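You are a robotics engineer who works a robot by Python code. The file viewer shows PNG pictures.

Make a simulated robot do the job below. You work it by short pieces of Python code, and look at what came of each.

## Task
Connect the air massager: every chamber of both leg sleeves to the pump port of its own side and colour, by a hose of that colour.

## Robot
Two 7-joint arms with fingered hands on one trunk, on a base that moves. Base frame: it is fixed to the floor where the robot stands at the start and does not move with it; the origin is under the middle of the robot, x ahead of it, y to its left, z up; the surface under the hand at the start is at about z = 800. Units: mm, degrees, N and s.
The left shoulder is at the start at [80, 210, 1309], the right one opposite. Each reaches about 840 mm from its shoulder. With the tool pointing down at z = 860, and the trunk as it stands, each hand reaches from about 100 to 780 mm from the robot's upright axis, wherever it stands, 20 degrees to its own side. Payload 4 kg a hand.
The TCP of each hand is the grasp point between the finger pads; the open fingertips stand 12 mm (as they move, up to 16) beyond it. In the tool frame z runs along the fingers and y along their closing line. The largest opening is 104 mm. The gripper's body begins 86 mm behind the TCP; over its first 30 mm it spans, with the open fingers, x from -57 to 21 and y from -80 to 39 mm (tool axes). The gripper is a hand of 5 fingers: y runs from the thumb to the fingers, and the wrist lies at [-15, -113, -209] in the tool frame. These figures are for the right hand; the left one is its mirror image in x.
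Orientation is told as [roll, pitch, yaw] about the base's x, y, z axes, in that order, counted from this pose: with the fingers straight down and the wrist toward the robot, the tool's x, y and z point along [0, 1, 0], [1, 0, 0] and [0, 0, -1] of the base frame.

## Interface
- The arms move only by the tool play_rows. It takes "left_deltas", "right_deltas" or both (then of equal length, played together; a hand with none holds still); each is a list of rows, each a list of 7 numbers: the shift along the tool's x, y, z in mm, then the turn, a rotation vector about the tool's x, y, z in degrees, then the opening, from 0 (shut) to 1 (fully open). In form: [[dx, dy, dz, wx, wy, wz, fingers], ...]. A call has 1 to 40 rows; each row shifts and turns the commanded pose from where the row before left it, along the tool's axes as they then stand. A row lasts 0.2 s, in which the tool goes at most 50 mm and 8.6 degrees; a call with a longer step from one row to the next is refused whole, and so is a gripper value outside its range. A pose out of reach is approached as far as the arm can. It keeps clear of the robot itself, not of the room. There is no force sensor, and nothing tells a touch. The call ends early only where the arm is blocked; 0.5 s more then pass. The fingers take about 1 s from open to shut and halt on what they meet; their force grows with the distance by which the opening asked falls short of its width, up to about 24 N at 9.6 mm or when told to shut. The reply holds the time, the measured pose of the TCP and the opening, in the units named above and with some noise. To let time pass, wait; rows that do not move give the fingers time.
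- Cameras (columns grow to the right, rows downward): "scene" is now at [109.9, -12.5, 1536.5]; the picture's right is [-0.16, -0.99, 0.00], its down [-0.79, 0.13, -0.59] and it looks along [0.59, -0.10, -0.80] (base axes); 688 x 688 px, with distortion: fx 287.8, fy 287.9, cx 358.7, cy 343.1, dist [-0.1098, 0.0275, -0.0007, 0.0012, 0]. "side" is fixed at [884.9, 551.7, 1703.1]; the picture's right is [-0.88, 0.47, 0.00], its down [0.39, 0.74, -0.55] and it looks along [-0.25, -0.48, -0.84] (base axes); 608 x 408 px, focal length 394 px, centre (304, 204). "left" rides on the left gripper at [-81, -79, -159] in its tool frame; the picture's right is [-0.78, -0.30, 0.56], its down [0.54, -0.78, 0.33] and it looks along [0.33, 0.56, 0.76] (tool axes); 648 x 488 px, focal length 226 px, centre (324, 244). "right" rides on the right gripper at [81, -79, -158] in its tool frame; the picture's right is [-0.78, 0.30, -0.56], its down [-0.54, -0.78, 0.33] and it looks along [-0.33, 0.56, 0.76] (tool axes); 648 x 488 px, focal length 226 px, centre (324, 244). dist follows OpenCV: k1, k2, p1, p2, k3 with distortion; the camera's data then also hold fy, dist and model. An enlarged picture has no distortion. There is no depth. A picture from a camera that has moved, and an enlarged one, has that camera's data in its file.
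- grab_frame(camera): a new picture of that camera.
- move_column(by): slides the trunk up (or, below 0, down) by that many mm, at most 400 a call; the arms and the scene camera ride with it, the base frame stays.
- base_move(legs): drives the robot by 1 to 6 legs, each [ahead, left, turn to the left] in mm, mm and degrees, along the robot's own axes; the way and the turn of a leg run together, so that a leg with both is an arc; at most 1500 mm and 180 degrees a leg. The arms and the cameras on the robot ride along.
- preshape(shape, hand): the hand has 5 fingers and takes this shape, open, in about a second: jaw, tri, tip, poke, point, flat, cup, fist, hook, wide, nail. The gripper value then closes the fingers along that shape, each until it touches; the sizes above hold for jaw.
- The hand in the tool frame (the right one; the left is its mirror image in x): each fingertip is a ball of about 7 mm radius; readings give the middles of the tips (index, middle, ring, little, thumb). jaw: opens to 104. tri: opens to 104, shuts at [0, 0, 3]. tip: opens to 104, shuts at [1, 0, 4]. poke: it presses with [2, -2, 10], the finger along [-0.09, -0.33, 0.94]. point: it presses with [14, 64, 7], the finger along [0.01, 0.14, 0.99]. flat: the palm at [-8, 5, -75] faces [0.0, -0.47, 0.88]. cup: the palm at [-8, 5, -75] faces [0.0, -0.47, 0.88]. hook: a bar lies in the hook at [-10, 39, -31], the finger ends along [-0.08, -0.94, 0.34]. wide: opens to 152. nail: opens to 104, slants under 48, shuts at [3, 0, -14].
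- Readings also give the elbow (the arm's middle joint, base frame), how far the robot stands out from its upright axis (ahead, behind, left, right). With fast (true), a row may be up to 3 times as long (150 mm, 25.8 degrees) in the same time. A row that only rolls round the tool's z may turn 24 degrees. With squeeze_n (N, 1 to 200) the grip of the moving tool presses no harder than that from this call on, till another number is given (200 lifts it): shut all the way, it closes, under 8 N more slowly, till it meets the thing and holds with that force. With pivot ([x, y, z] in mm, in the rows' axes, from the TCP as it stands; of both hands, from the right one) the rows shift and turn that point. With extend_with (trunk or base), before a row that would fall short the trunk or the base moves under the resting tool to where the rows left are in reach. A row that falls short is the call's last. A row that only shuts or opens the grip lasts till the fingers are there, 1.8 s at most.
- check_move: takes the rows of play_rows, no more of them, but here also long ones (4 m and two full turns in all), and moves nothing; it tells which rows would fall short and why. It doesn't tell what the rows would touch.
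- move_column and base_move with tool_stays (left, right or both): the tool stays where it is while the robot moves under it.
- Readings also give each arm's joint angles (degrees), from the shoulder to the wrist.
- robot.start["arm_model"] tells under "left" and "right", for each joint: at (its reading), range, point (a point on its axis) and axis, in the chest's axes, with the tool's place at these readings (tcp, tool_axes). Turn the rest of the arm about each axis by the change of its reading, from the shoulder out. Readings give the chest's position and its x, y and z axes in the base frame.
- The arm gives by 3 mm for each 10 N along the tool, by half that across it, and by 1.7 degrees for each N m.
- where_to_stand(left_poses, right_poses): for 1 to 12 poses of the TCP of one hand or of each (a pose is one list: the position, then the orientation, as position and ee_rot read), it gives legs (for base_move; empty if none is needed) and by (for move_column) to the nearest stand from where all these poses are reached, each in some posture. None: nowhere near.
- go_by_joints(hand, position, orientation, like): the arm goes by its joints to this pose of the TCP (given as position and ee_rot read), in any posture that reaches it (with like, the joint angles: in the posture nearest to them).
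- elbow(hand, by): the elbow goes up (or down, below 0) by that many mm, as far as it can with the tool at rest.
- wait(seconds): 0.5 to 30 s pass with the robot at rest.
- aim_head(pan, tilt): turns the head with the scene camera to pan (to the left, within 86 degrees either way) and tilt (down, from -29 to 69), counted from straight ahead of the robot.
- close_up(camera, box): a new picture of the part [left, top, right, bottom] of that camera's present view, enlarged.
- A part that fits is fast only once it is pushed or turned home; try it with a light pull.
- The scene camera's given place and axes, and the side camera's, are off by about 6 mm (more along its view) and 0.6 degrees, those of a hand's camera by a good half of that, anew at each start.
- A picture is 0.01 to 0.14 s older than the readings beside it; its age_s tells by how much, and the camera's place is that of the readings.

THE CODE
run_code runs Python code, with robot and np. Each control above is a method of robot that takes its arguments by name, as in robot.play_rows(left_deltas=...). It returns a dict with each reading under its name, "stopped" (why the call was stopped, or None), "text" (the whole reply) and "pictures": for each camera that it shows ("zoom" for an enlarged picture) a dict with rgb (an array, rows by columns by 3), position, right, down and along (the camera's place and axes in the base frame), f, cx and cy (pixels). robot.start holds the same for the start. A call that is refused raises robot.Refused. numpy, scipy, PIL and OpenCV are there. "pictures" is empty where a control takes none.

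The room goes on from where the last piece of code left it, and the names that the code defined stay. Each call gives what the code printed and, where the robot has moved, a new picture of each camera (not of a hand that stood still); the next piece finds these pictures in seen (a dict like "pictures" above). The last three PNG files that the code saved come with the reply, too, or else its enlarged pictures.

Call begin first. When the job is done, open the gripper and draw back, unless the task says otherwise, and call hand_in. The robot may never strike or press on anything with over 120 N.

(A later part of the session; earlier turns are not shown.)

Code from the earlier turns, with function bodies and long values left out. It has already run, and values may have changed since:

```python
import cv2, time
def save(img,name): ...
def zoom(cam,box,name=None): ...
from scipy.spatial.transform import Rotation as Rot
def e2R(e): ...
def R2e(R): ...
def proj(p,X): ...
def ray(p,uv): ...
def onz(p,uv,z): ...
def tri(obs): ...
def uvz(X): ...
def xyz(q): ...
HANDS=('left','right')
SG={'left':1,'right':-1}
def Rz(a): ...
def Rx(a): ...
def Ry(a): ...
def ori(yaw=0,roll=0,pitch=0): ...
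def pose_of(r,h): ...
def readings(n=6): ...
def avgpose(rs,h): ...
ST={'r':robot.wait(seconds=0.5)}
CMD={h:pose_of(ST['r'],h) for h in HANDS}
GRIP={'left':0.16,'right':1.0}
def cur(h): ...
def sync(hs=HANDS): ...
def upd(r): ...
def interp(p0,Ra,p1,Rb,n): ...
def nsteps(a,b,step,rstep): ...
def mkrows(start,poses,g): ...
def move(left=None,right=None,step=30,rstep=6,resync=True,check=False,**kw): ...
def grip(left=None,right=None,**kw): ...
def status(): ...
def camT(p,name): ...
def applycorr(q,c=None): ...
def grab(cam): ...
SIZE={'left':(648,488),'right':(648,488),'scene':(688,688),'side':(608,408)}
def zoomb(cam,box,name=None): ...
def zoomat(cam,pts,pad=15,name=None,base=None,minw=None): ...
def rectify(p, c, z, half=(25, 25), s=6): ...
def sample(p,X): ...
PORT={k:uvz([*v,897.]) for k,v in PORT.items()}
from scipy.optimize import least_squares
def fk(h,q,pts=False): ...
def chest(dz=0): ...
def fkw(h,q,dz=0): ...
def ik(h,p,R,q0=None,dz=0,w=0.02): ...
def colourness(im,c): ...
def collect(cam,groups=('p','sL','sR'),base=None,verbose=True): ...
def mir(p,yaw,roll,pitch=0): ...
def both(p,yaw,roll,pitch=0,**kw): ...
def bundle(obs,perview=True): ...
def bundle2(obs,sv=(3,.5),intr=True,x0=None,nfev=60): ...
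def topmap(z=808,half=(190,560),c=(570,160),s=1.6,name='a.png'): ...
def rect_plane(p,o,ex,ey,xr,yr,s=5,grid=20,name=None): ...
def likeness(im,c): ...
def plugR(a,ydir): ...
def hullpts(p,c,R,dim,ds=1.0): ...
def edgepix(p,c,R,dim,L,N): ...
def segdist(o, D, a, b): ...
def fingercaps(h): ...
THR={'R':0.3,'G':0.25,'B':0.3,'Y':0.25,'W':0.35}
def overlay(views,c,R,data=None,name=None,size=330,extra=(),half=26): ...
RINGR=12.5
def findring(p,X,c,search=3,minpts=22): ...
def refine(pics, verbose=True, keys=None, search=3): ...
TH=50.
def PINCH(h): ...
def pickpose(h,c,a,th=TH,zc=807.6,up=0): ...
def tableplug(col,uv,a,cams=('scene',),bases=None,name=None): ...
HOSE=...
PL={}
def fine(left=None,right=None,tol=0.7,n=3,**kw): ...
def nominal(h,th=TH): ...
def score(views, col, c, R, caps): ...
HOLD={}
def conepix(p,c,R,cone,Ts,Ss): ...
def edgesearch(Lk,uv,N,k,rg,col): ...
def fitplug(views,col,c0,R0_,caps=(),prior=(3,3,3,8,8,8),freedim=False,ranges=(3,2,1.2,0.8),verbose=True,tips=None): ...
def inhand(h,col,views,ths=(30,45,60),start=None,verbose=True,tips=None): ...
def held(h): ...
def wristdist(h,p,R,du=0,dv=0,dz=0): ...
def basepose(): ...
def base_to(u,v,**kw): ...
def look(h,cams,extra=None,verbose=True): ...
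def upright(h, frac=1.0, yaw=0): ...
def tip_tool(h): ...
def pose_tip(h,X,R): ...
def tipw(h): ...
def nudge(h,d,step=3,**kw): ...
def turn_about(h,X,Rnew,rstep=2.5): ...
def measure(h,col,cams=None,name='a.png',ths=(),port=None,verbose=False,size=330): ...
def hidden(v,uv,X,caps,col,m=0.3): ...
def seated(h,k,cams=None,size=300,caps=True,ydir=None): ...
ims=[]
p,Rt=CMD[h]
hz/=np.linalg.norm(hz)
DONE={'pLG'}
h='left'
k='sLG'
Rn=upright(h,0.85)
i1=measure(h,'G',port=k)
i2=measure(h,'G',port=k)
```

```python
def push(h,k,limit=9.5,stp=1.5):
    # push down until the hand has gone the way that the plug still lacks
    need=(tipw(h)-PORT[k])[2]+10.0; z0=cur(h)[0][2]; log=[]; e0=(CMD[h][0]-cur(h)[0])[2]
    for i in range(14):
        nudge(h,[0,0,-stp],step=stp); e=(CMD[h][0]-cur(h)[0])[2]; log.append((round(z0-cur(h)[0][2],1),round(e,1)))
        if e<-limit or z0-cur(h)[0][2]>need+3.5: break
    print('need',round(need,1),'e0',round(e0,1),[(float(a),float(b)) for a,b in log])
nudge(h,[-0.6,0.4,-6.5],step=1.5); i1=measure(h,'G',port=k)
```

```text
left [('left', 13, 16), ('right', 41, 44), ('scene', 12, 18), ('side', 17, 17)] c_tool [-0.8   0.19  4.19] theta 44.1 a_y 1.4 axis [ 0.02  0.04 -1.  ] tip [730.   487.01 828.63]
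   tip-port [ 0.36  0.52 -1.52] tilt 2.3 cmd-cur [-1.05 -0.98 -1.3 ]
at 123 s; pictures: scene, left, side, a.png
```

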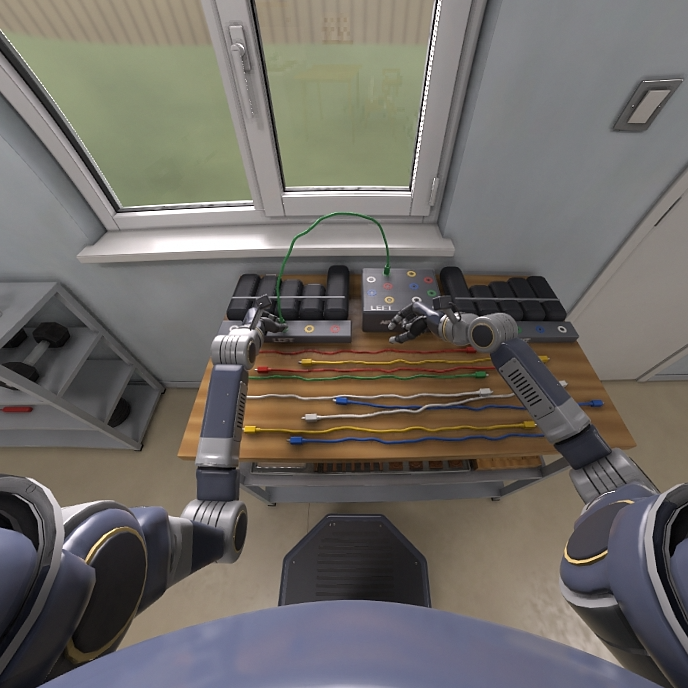

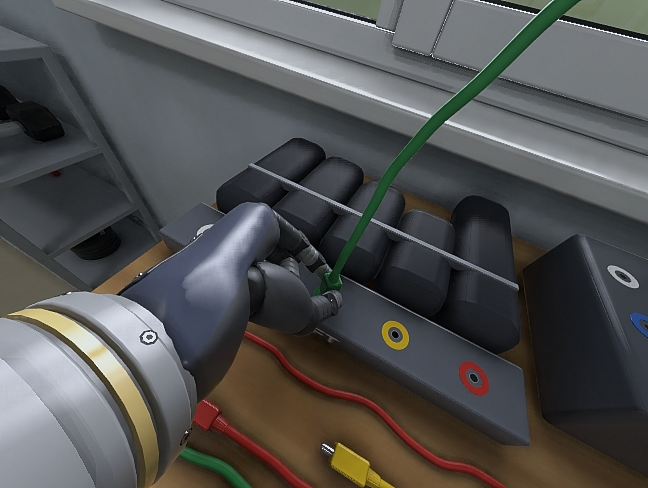

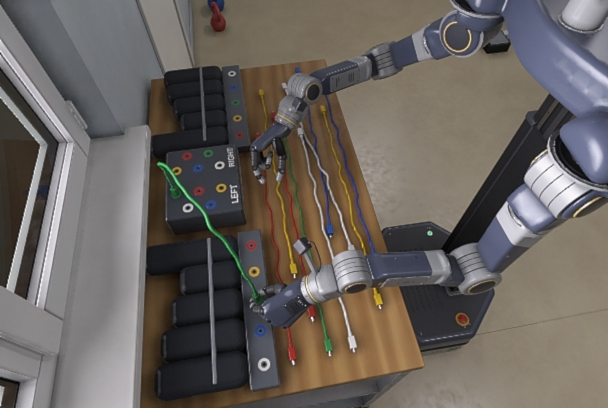

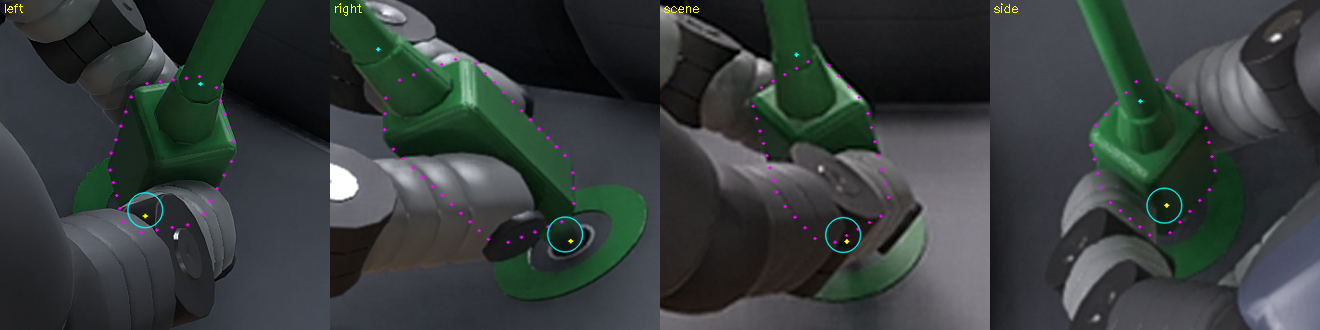

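```python
nudge(h,[0,0,-3.5],step=1.2)
c,R=held(h); Rt=CMD[h][1]
turn_about(h,c+(CMD[h][0]-cur(h)[0]),Rot.from_rotvec(Rt[:,1]*np.radians(6*SG[h])).as_matrix()@Rt); print(R2e(cur(h)[1]))
i1=measure(h,'G',port=k,size=300)
push(h,k)
i2=seated(h,k,size=400)
save(np.concatenate([i1,i2],0),'a.png')
```

```text
[-39.4  -0.9  45.2]
left [('left', 13, 15), ('right', 37, 44), ('scene', 9, 12), ('side', 13, 13)] c_tool [-0.68  0.13  2.93] theta 49.0 a_y 1.3 axis [ 0.01  0.05 -1.  ] tip [730.16 487.31 826.6 ]
   tip-port [ 0.53  0.81 -3.56] tilt 2.7 cmd-cur [-2.15 -0.44 -1.84]
need 6.4 e0 -1.8 [(0.3, -3.0), (1.0, -3.8), (0.8, -5.5), (2.6, -5.2), (2.2, -7.1), (2.6, -8.2), (5.8, -6.5), (6.4, -7.4), (6.6, -8.7), (6.9, -9.9)]
sLG [('right', 33, 35), ('scene', 9, 12), ('side', 6, 6)] tip-port [  0.12   0.95 -10.6 ] tilt 2.6 cur z 844.5 cmd-cur [-2.84 -0.24 -9.94]
at 132 s; pictures: scene, left, side, a.png
```

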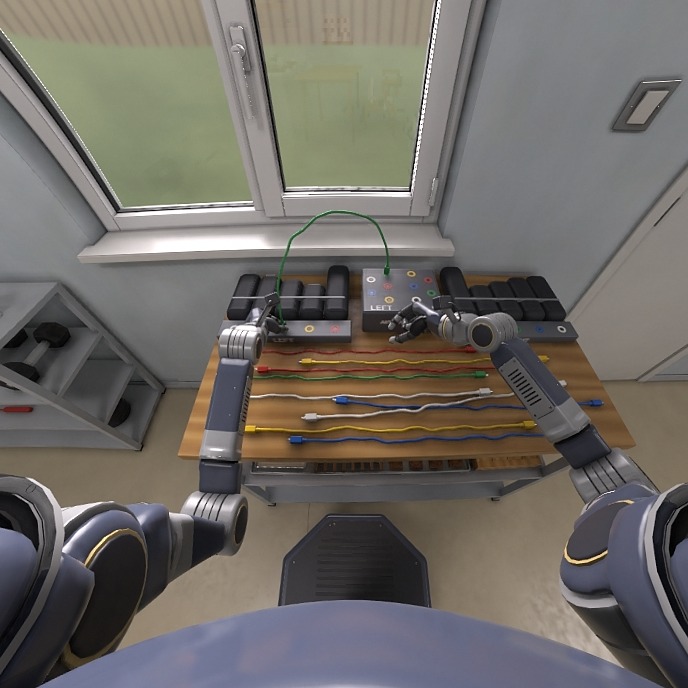

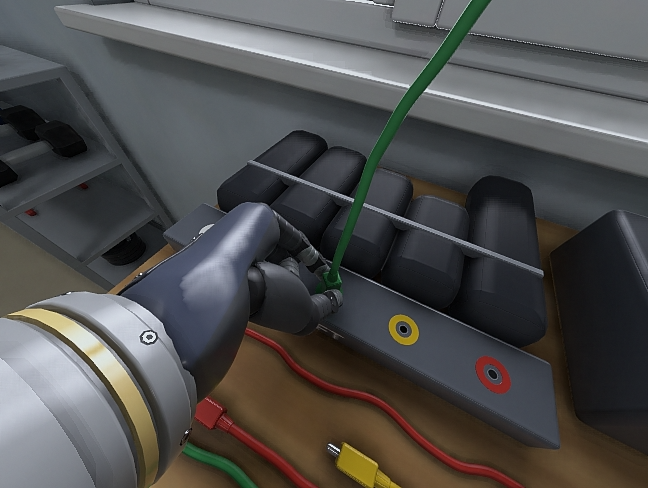

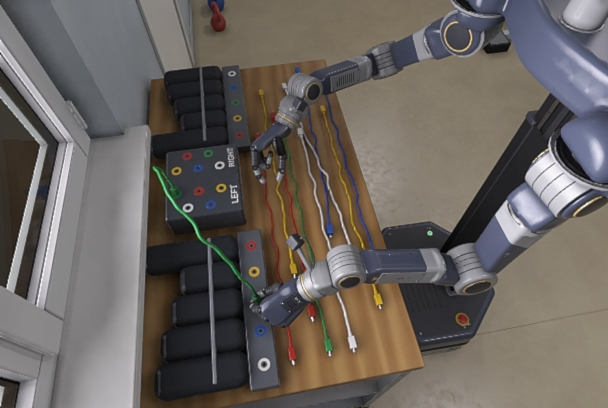

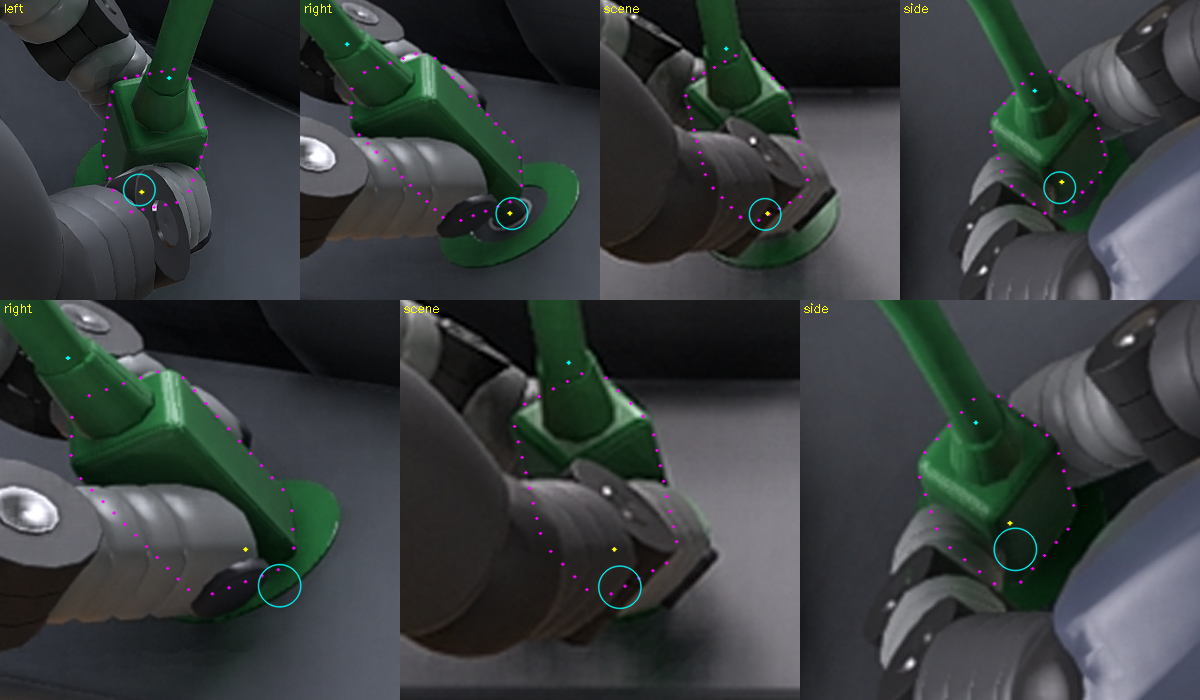

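```python
def pulltest(h,k,amount=3.0):
    z0=cur(h)[0][2]; e=CMD[h][0]-cur(h)[0]
    nudge(h,[-e[0]*.5,-e[1]*.5,-e[2]+amount+1.5],step=2)
    e=CMD[h][0]-cur(h)[0]; print('pull: hand rose',round(cur(h)[0][2]-z0,1),'cmd-cur',e)
    nudge(h,[0,0,-max(0,e[2])],step=2)
def release(h,k,back=32,up=14,size=300):
    grip(**{h:0.23})
    p,Rt=CMD[h]; hz=-Rt[:,2].copy(); hz[2]=0; hz/=np.linalg.norm(hz)
    move(**{h:(p+hz*back+[0,0,up],Rt)},step=7,resync=False); sync([h])
    c0=PORT[k]+[0,0,13]; HOLD[h]=(cur(h)[1].T@(c0-cur(h)[0]),HOLD[h][1])
    im=seated(h,k,caps=False,size=size); DONE.add(k); return im
pulltest(h,k); im=release(h,k); save(im,'a.png')
move(left=((620,500,960),ori(30,-30)),right=((620,100,960),ori(-10,30)),step=20); status()
```

```text
pull: hand rose 3.2 cmd-cur [-1.96 -0.08  1.3 ]
sLG [('right', 48, 48), ('scene', 10, 18), ('side', 10, 10)] tip-port [ -0.76  -1.58 -10.26] tilt 1.2 cur z 861.2 cmd-cur [0. 0. 0.]
off target left [-1.67  2.68 -0.2 ] 0.2
[]
off target right [-2.47 -2.29 -1.7 ] 0.4
[]
left [618.33 502.68 959.8 ] rpy [-30.2  -0.1  29.9] w 21.6 q [21.4, 21.1, -12.4, 116.3, 12.6, -90.4, 38.2] elbow [269.19 534.23 902.3 ]
right [617.53  97.71 958.3 ] rpy [30.2  0.  -9.7] w 25.8 q [67.9, 55.5, -76.4, 109.2, 54.1, -65.6, 51.0] elbow [ 254.98 -154.05 1012.7 ]
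chest [ 107.67  290.59 1188.2 ] t 139.2
at 139 s; pictures: scene, right, left, side, a.png
```

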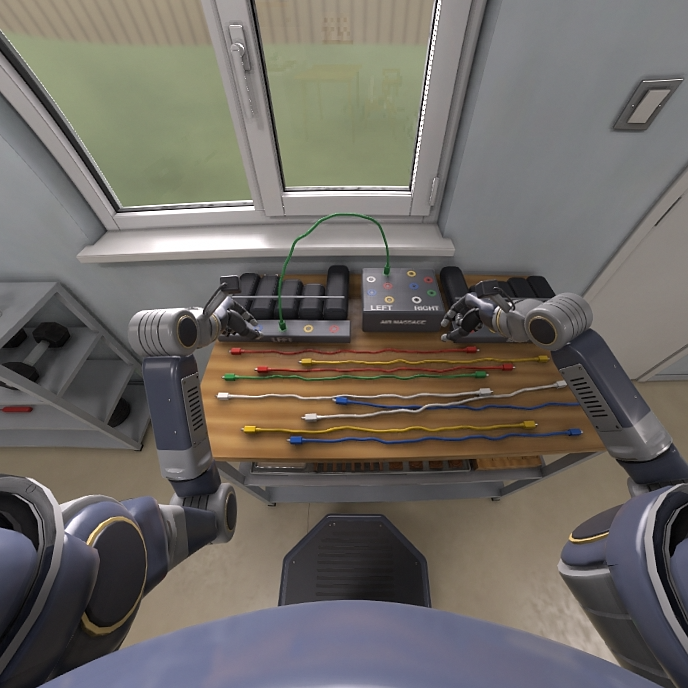

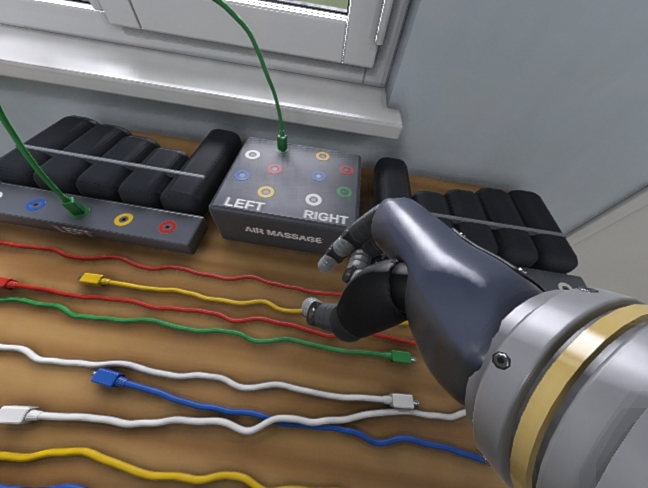

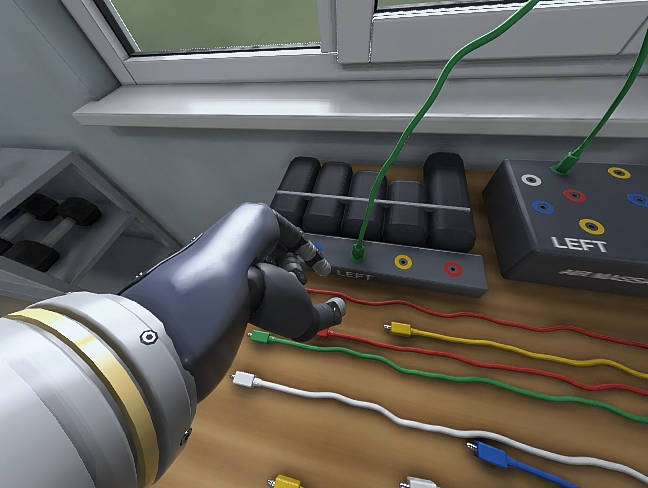

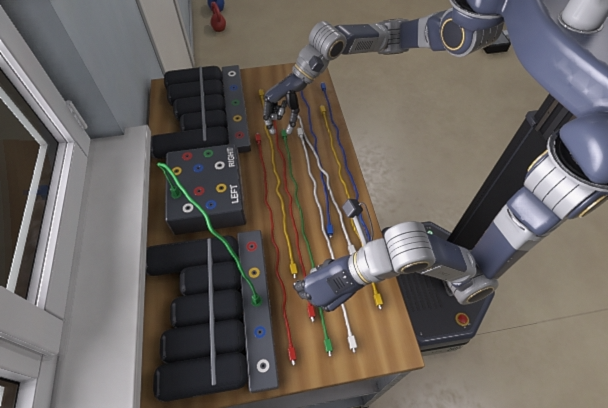

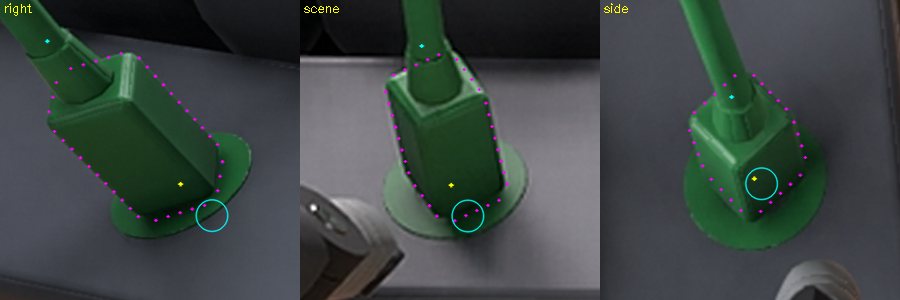

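```python
def survey(cams=('scene','side'),update=False):
    out={}
    for cm in cams:
        b=grab(cm); W,H=SIZE[cm]; pics=[]
        for g in ('p','sL','sR'):
            ks=[k for k in PORT if k.startswith(g) and (PORT[k]-b['position'])@b['along']>50 and 10<proj(b,PORT[k])[0]<W-10 and 10<proj(b,PORT[k])[1]<H-10]
            if ks: pics.append((g,zoomat(cm,[PORT[k] for k in ks],pad=14,base=b)))
        for g,z in pics:
            ds=[]
            for k in PORT:
                if k.startswith(g):
                    o=findring(z,PORT[k],k[2],search=6)
                    if o and o['inl']>=55: ds.append((k[1:],(o['C']-PORT[k])[:2]))
            if ds: print(cm,g,len(ds),'mean',np.mean([d for _,d in ds],0),'first',ds[0],'last',ds[-1]); out[cm,g]=ds
    return out
s_=survey()
base_to(102,55)
def hover(name,up=60,via=True):
    col=name[0]; tg={h:pickpose(h,uv,(0,SG[h]),up=up) for h,uv in zip(HANDS,HOSE[name])}
    grip(left=0.19,right=0.19)
    if via: move(**{h:(np.array([min(tg[h][0][0],600),tg[h][0][1],960]),ori(0,SG[h]*25)) for h in HANDS},step=30,rstep=7)
    move(**tg,step=20); ims=[]
    for h,uv in zip(HANDS,HOSE[name]):
        c,R,vs=tableplug(col,uv,[0,SG[h],0],cams=(h,)); PL[h]=(c,R); ims.append(overlay(vs,c,R,size=300))
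    return np.concatenate(ims,1)
im=hover('YA'); save(im,'a.png'); status()
```

```text
scene p 9 mean [-0.25 -0.61] first ('LW', array([-0.13, -0.62])) last ('RG', array([-0.27, -0.62]))
scene sL 3 mean [0.21 1.91] first ('LR', array([-0.44,  1.91])) last ('LG', array([0.85, 1.91]))
side p 8 mean [-0.08 -0.11] first ('LW', array([-0.08, -0.09])) last ('RG', array([-0.09, -0.11]))
side sL 4 mean [0.89 2.23] first ('LR', array([-0.42,  2.15])) last ('LW', array([2.19, 2.26]))
side sR 5 mean [-0.11 -0.16] first ('RR', array([-0.1 , -0.16])) last ('RW', array([-0.15, -0.19]))
base [101.5  52.5   0. ]
off target left [1.91 2.42 1.9 ] 0.2
[]
fit Y c [635.77 416.31 805.85] axis [-0.04  1.    0.  ] [('left', 26, 27)] 
fit Y c [ 647.05 -218.31  805.86] axis [ 0.02 -1.   -0.01] [('right', 19, 20)] 
left [633.92 411.64 867.7 ] rpy [50.1  0.1 -0. ] w 20.0 q [32.0, 18.8, -39.6, 95.0, -35.4, -73.2, -8.5] elbow [247.42 312.24 897.  ]
right [ 645.55 -218.61  869.2 ] rpy [-50.    0.    0.2] w 20.7 q [32.5, 73.5, -109.7, 90.0, 17.5, -95.4, 52.8] elbow [ 421.29 -333.86 1107.2 ]
chest [ 106.18   48.91 1186.1 ] t 146.6
at 147 s; pictures: scene, right, left, side, a.png
```

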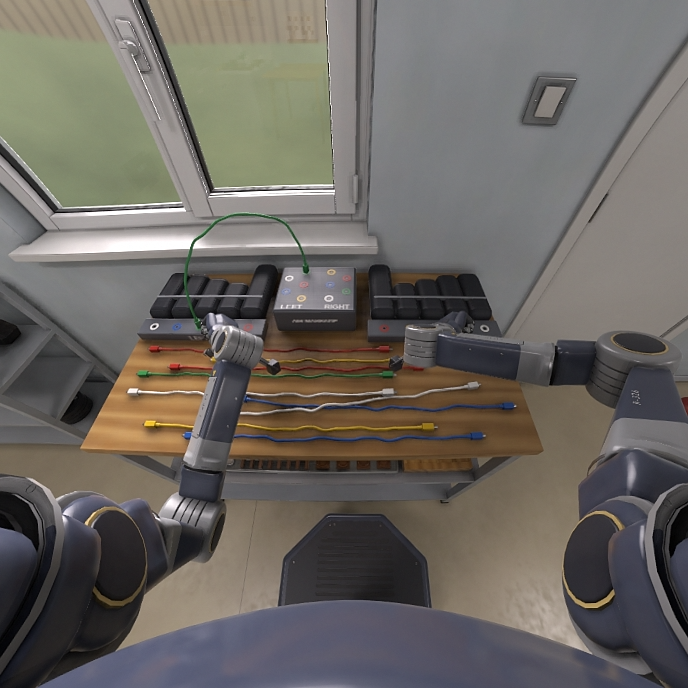

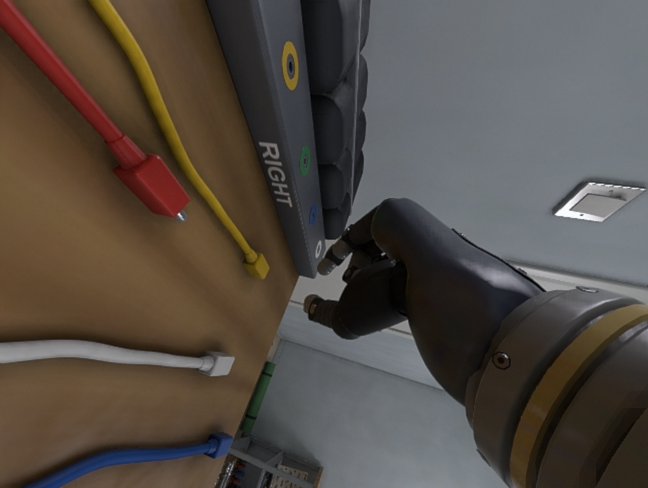

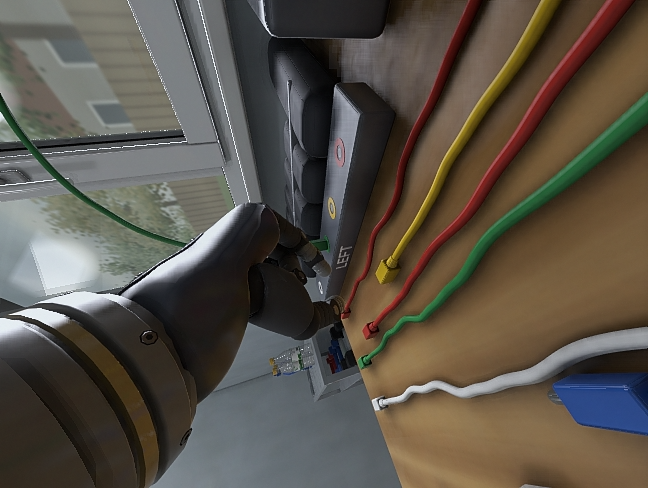

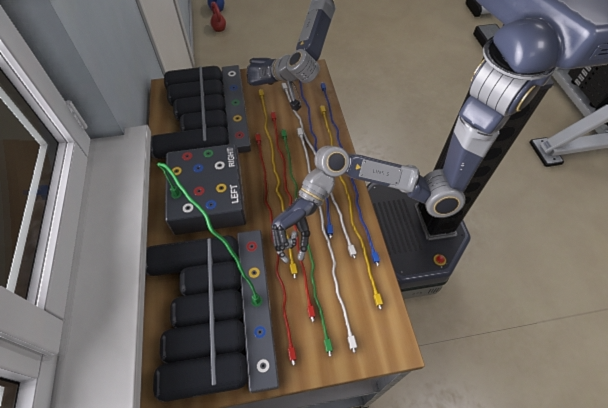

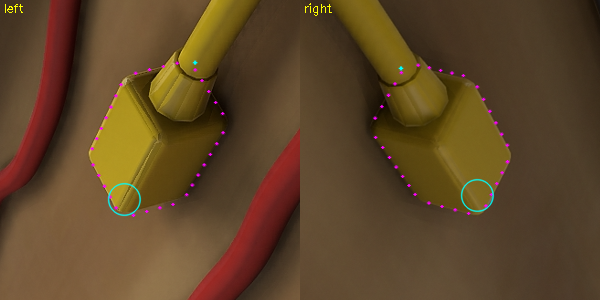

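```python
THR['Y']=0.1
def update_ports(groups=('p','sL','sR'),cam='side',bias=np.array([-0.1,-0.13])):
    b=grab(cam)
    for g in groups:
        ks=[k for k in PORT if k.startswith(g)]; z=zoomat(cam,[PORT[k] for k in ks],pad=14,base=b); A=[];B=[]
        for k in ks:
            o=findring(z,PORT[k],k[2],search=7)
            if o and o['inl']>=(58 if k not in DONE else 45) and abs(o['r']-RINGR)<.4: A.append(PORT[k][:2]);B.append(o['C'][:2]-bias)
        if len(A)<2: print(g,'too few rings',len(A)); continue
        A=np.array(A);B=np.array(B); m=A.mean(0)
        tf=lambda x,P_:(P_-m)@Rz(x[2])[:2,:2].T+m+x[:2]
        s=least_squares(lambda x:(tf(x,A)-B).ravel(),np.zeros(3),loss='cauchy',f_scale=.15)
        print(g,len(A),'shift',s.x,'res',np.abs(s.fun).max().round(2))
        if np.abs(tf(s.x,A)-A).max()>0.25:
            for k in ks: PORT[k]=np.r_[tf(s.x,PORT[k][:2]),PORT[k][2]]
PORT0={k:v.copy() for k,v in PORT.items()}
update_ports()
def descend(col,zc=808.2):
    fine(**{h:pickpose(h,PL[h][0],PL[h][1][:,0],zc=zc,up=16) for h in HANDS},step=12,n=2)
    for h in HANDS:
        c,R,vs=tableplug(col,PL[h][0],PL[h][1][:,0],cams=(h,)); PL[h]=(c,R)
    print(fine(**{h:pickpose(h,PL[h][0],PL[h][1][:,0],zc=zc) for h in HANDS},step=4,n=2,tol=1.0))
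    return np.concatenate([zoomat(h,PL[h][0],minw=110)['rgb'] for h in HANDS],1)
def take():
    grip(left=0,right=0,squeeze_n=6)
    move(**{h:(cur(h)[0]+[0,-SG[h]*2,12],cur(h)[1]) for h in HANDS},step=4)
    grip(left=0,right=0,squeeze_n=200)
    for h in HANDS: ft=ST['r'][h+'_fingertips']; print(h,ST['r'][h+'_width'],ft[0],ft[4])
    HOLD.clear()
    return np.concatenate([zoomat(h,cur(h)[0],minw=110)['rgb'] for h in HANDS],1)
i1=descend('Y'); i2=take(); save(cv2.resize(np.concatenate([i1,i2],0),None,fx=.7,fy=.7,interpolation=cv2.INTER_AREA),'a.png')
```

```text
p 9 shift [0.02 0.02 0.01] res 0.06
sL 5 shift [ 0.99  2.36 -0.53] res 0.1
sR 5 shift [-0.   -0.03 -0.  ] res 0.06
fit Y c [636.78 419.91 805.89] axis [-0.02  1.    0.01] [('left', 46, 48)] 
fit Y c [ 646.32 -220.9   805.78] axis [ 0.06 -1.   -0.02] [('right', 24, 28)] 
{'left': array([ 0.8, -0.2, -1.2]), 'right': array([-1.4, -0.3,  0.1])}
off target right [3.28 1.17 0.4 ] 0.1
[]
left 11.2 [-1.3, 12.2, 4.1] [0.5, -11.5, 2.5]
right 12.4 [1.2, 12.4, 4.5] [-0.1, -12.2, 2.1]
at 154 s; pictures: scene, right, left, side, a.png
```

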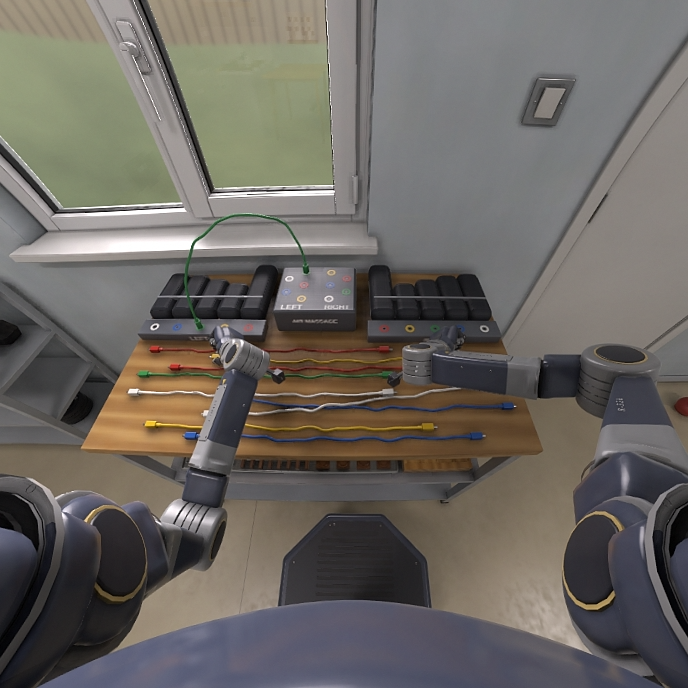

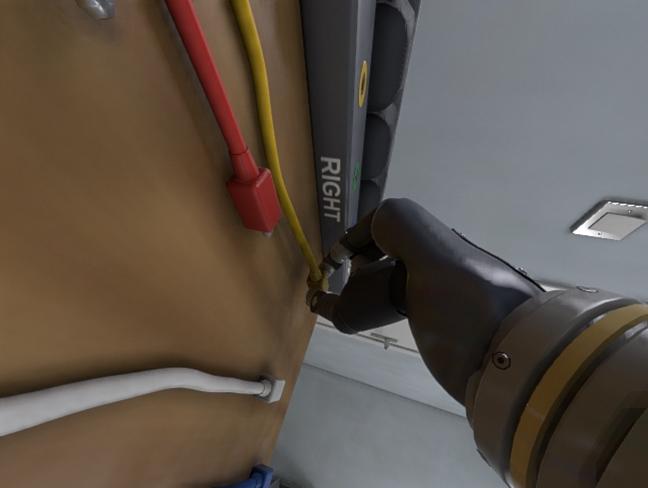

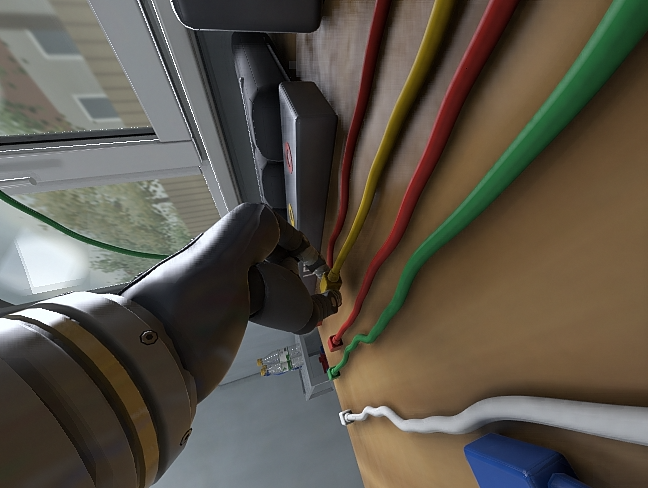

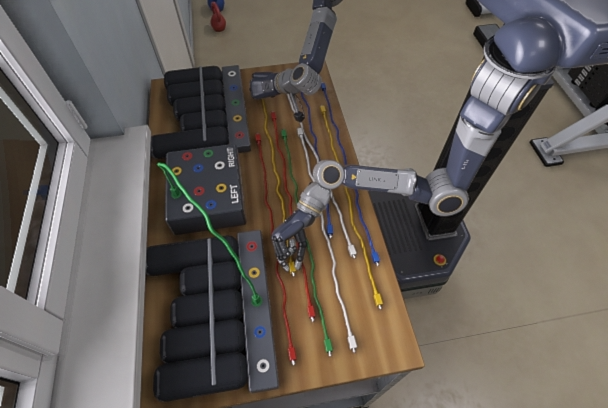

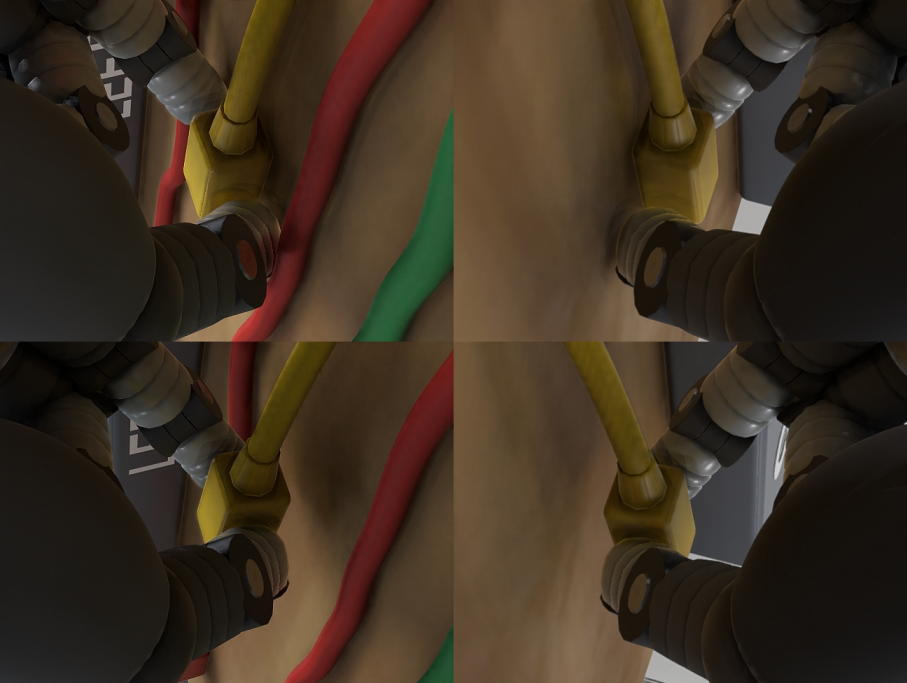

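```python
from scipy.special import ellipk,ellipe
def play_path(paths,resync=True):
    n=len(next(iter(paths.values())))
    for i in range(0,n,40):
        r=upd(robot.play_rows(**{h+'_deltas':mkrows(CMD[h],paths[h][i:i+40],GRIP[h]) for h in paths}))
        for h in paths: CMD[h]=paths[h][i:i+40][-1]
        if r.get('stopped'): sync(paths.keys()); return r
    for h in paths:
        e=cur(h)[0]-CMD[h][0]
        if np.linalg.norm(e)>5: print('off',h,e)
    if resync: sync(paths.keys())
    return r
def arch(u=590,z=865,vc=None,th=TH):
    pl,pr=cur('left')[0],cur('right')[0]; L=np.linalg.norm(pl-pr)+2; v0=(pl[1]+pr[1])/2; vc=v0 if vc is None else vc
    move(**{h:(cur(h)[0]+[0,-SG[h]*4,z-cur(h)[0][2]],cur(h)[1]) for h in HANDS},step=12)
    move(**{h:(np.array([u,v0+SG[h]*(L/2-6),z]),ori(0,SG[h]*th)) for h in HANDS},step=15)
    paths={h:[] for h in HANDS}
    for al in np.linspace(0,90,25)[1:]:
        m=np.sin(np.radians(al/2))**2; d=(L-12)*(2*ellipe(m)/ellipk(m)-1)
        for h in HANDS: paths[h].append((np.array([u,v0+(vc-v0)*al/90+SG[h]*d/2,z+20*al/90]),ori(0,SG[h]*(th-al))))
    play_path(paths)
arch(vc=20)
for h in HANDS:
    vs=look(h,(h,'scene','side'),verbose=False); c,R=inhand(h,'Y',vs); print(ST['r'][h+'_fingertips'][0],ST['r'][h+'_fingertips'][4])
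status()
```

```text
off target right [-1.93 -0.85  2.7 ] 0.2
[]
left [('left', 32, 32), ('scene', 22, 25), ('side', 0, 0)] c_tool [-3.81 -0.96  4.37] theta 40.8 a_y 1.4 axis [ 0.02  0.16 -0.99] tip [589.69 156.75 862.7 ]
[-1.6, 12.2, 3.2] [-0.9, -12.4, 2.9]
right [('right', 30, 34), ('scene', 20, 21), ('side', 16, 18)] c_tool [-0.42 -0.72  4.46] theta 24.6 a_y -4.2 axis [-0.07 -0.43 -0.9 ] tip [ 589.3  -129.39  858.71]
[0.2, 11.7, 2.7] [-0.9, -12.1, 3.8]
left [590.23 158.76 886.3 ] rpy [-39.9   0.3  -0.4] w 12.7 q [27.9, 11.3, -21.7, 105.2, 39.9, -76.6, 13.2] elbow [214.99 285.19 890.5 ]
right [ 591.67 -122.04  883.1 ] rpy [39.9  0.   0.1] w 12.2 q [78.9, 54.6, -97.0, 101.7, 73.1, -41.6, 29.7] elbow [ 212.47 -405.38 1018.2 ]
chest [ 105.83   48.69 1187.1 ] t 162.3
at 168 s; pictures: scene, right, left, side, 574_zoom.png, 576_zoom.png, 577_zoom.png
```

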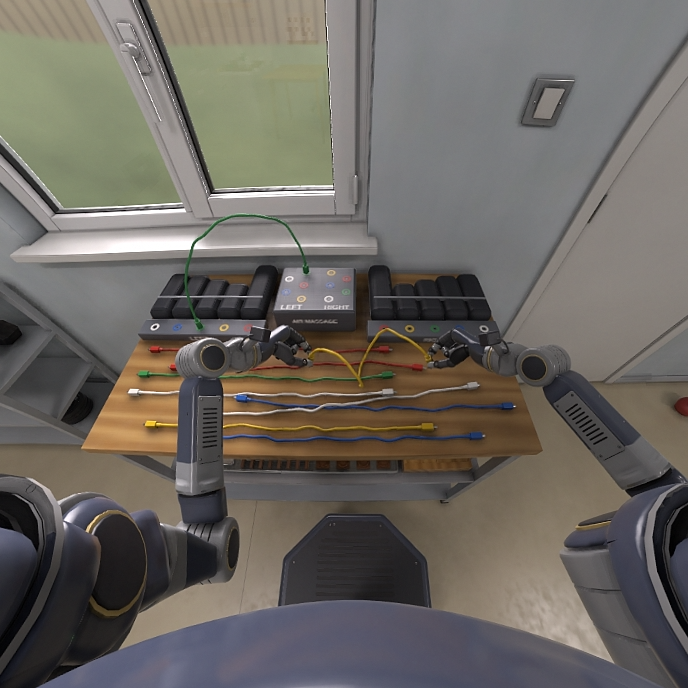

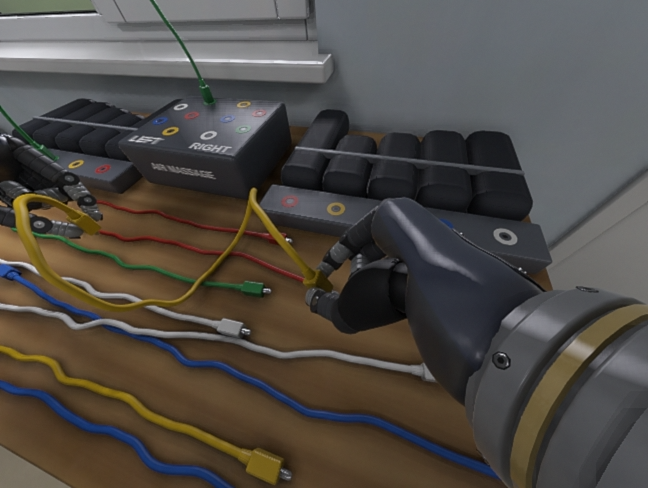

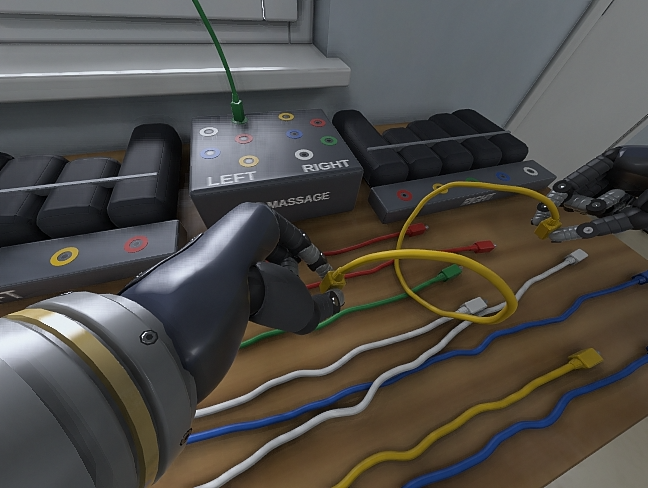

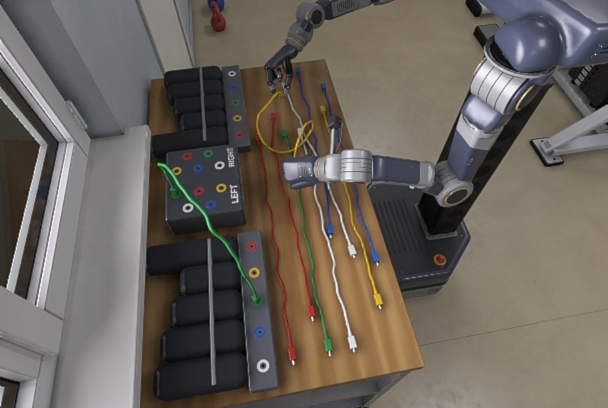

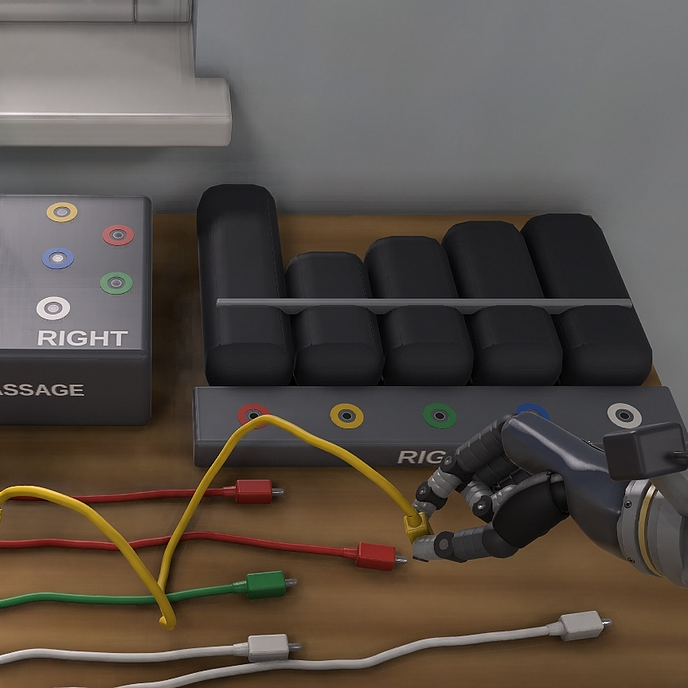

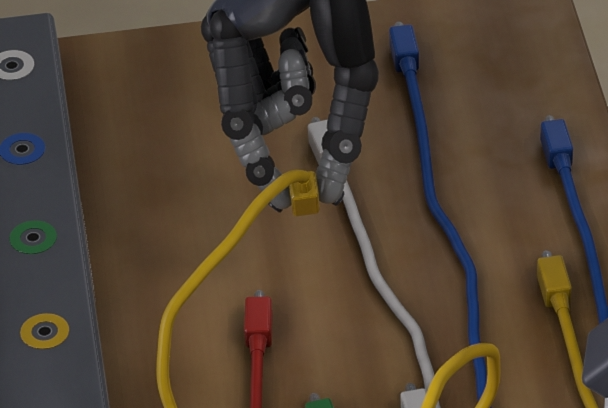

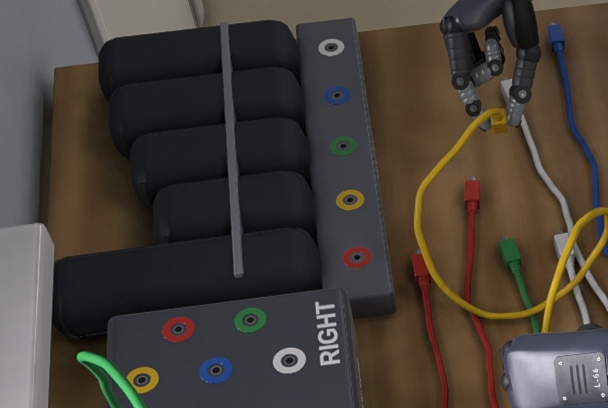

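```python
def ends(u,vc,d,z,al,ar,**kw):
    return move(left=((u,vc+d/2,z),ori(0,TH-al)),right=((u,vc-d/2,z),ori(0,-(TH-ar))),**kw)
ends(590,20,420,920,75,90,step=10,rstep=3)
a=grab('scene')['rgb'][200:480,130:580]
ends(590,20,510,930,65,80,step=10,rstep=3)
b=grab('scene')['rgb'][200:480,130:580]
ends(590,20,560,930,55,70,step=10,rstep=3)
c=grab('scene')['rgb'][200:480,130:580]
save(np.concatenate([a,b,c],1),'a.png'); status()
```

```text
off target right [-3.06  2.6  -0.2 ] 0.3
[]
off target left [-1.23  0.53  2.7 ] 0.2
[]
left [589.9  299.24 928.4 ] rpy [-5.  -0.3 -0. ] w 12.7 q [36.9, 26.5, -27.3, 111.5, 20.9, -96.6, 3.2] elbow [272.33 336.21 912.4 ]
right [ 592.04 -260.08  928.6 ] rpy [19.9  0.  -0.1] w 12.2 q [83.8, 72.5, -89.9, 100.8, 79.1, -52.3, 21.3] elbow [ 192.67 -447.67 1097.3 ]
chest [ 104.61   49.87 1187.6 ] t 176.2
at 176 s; pictures: scene, right, left, side, a.png
```

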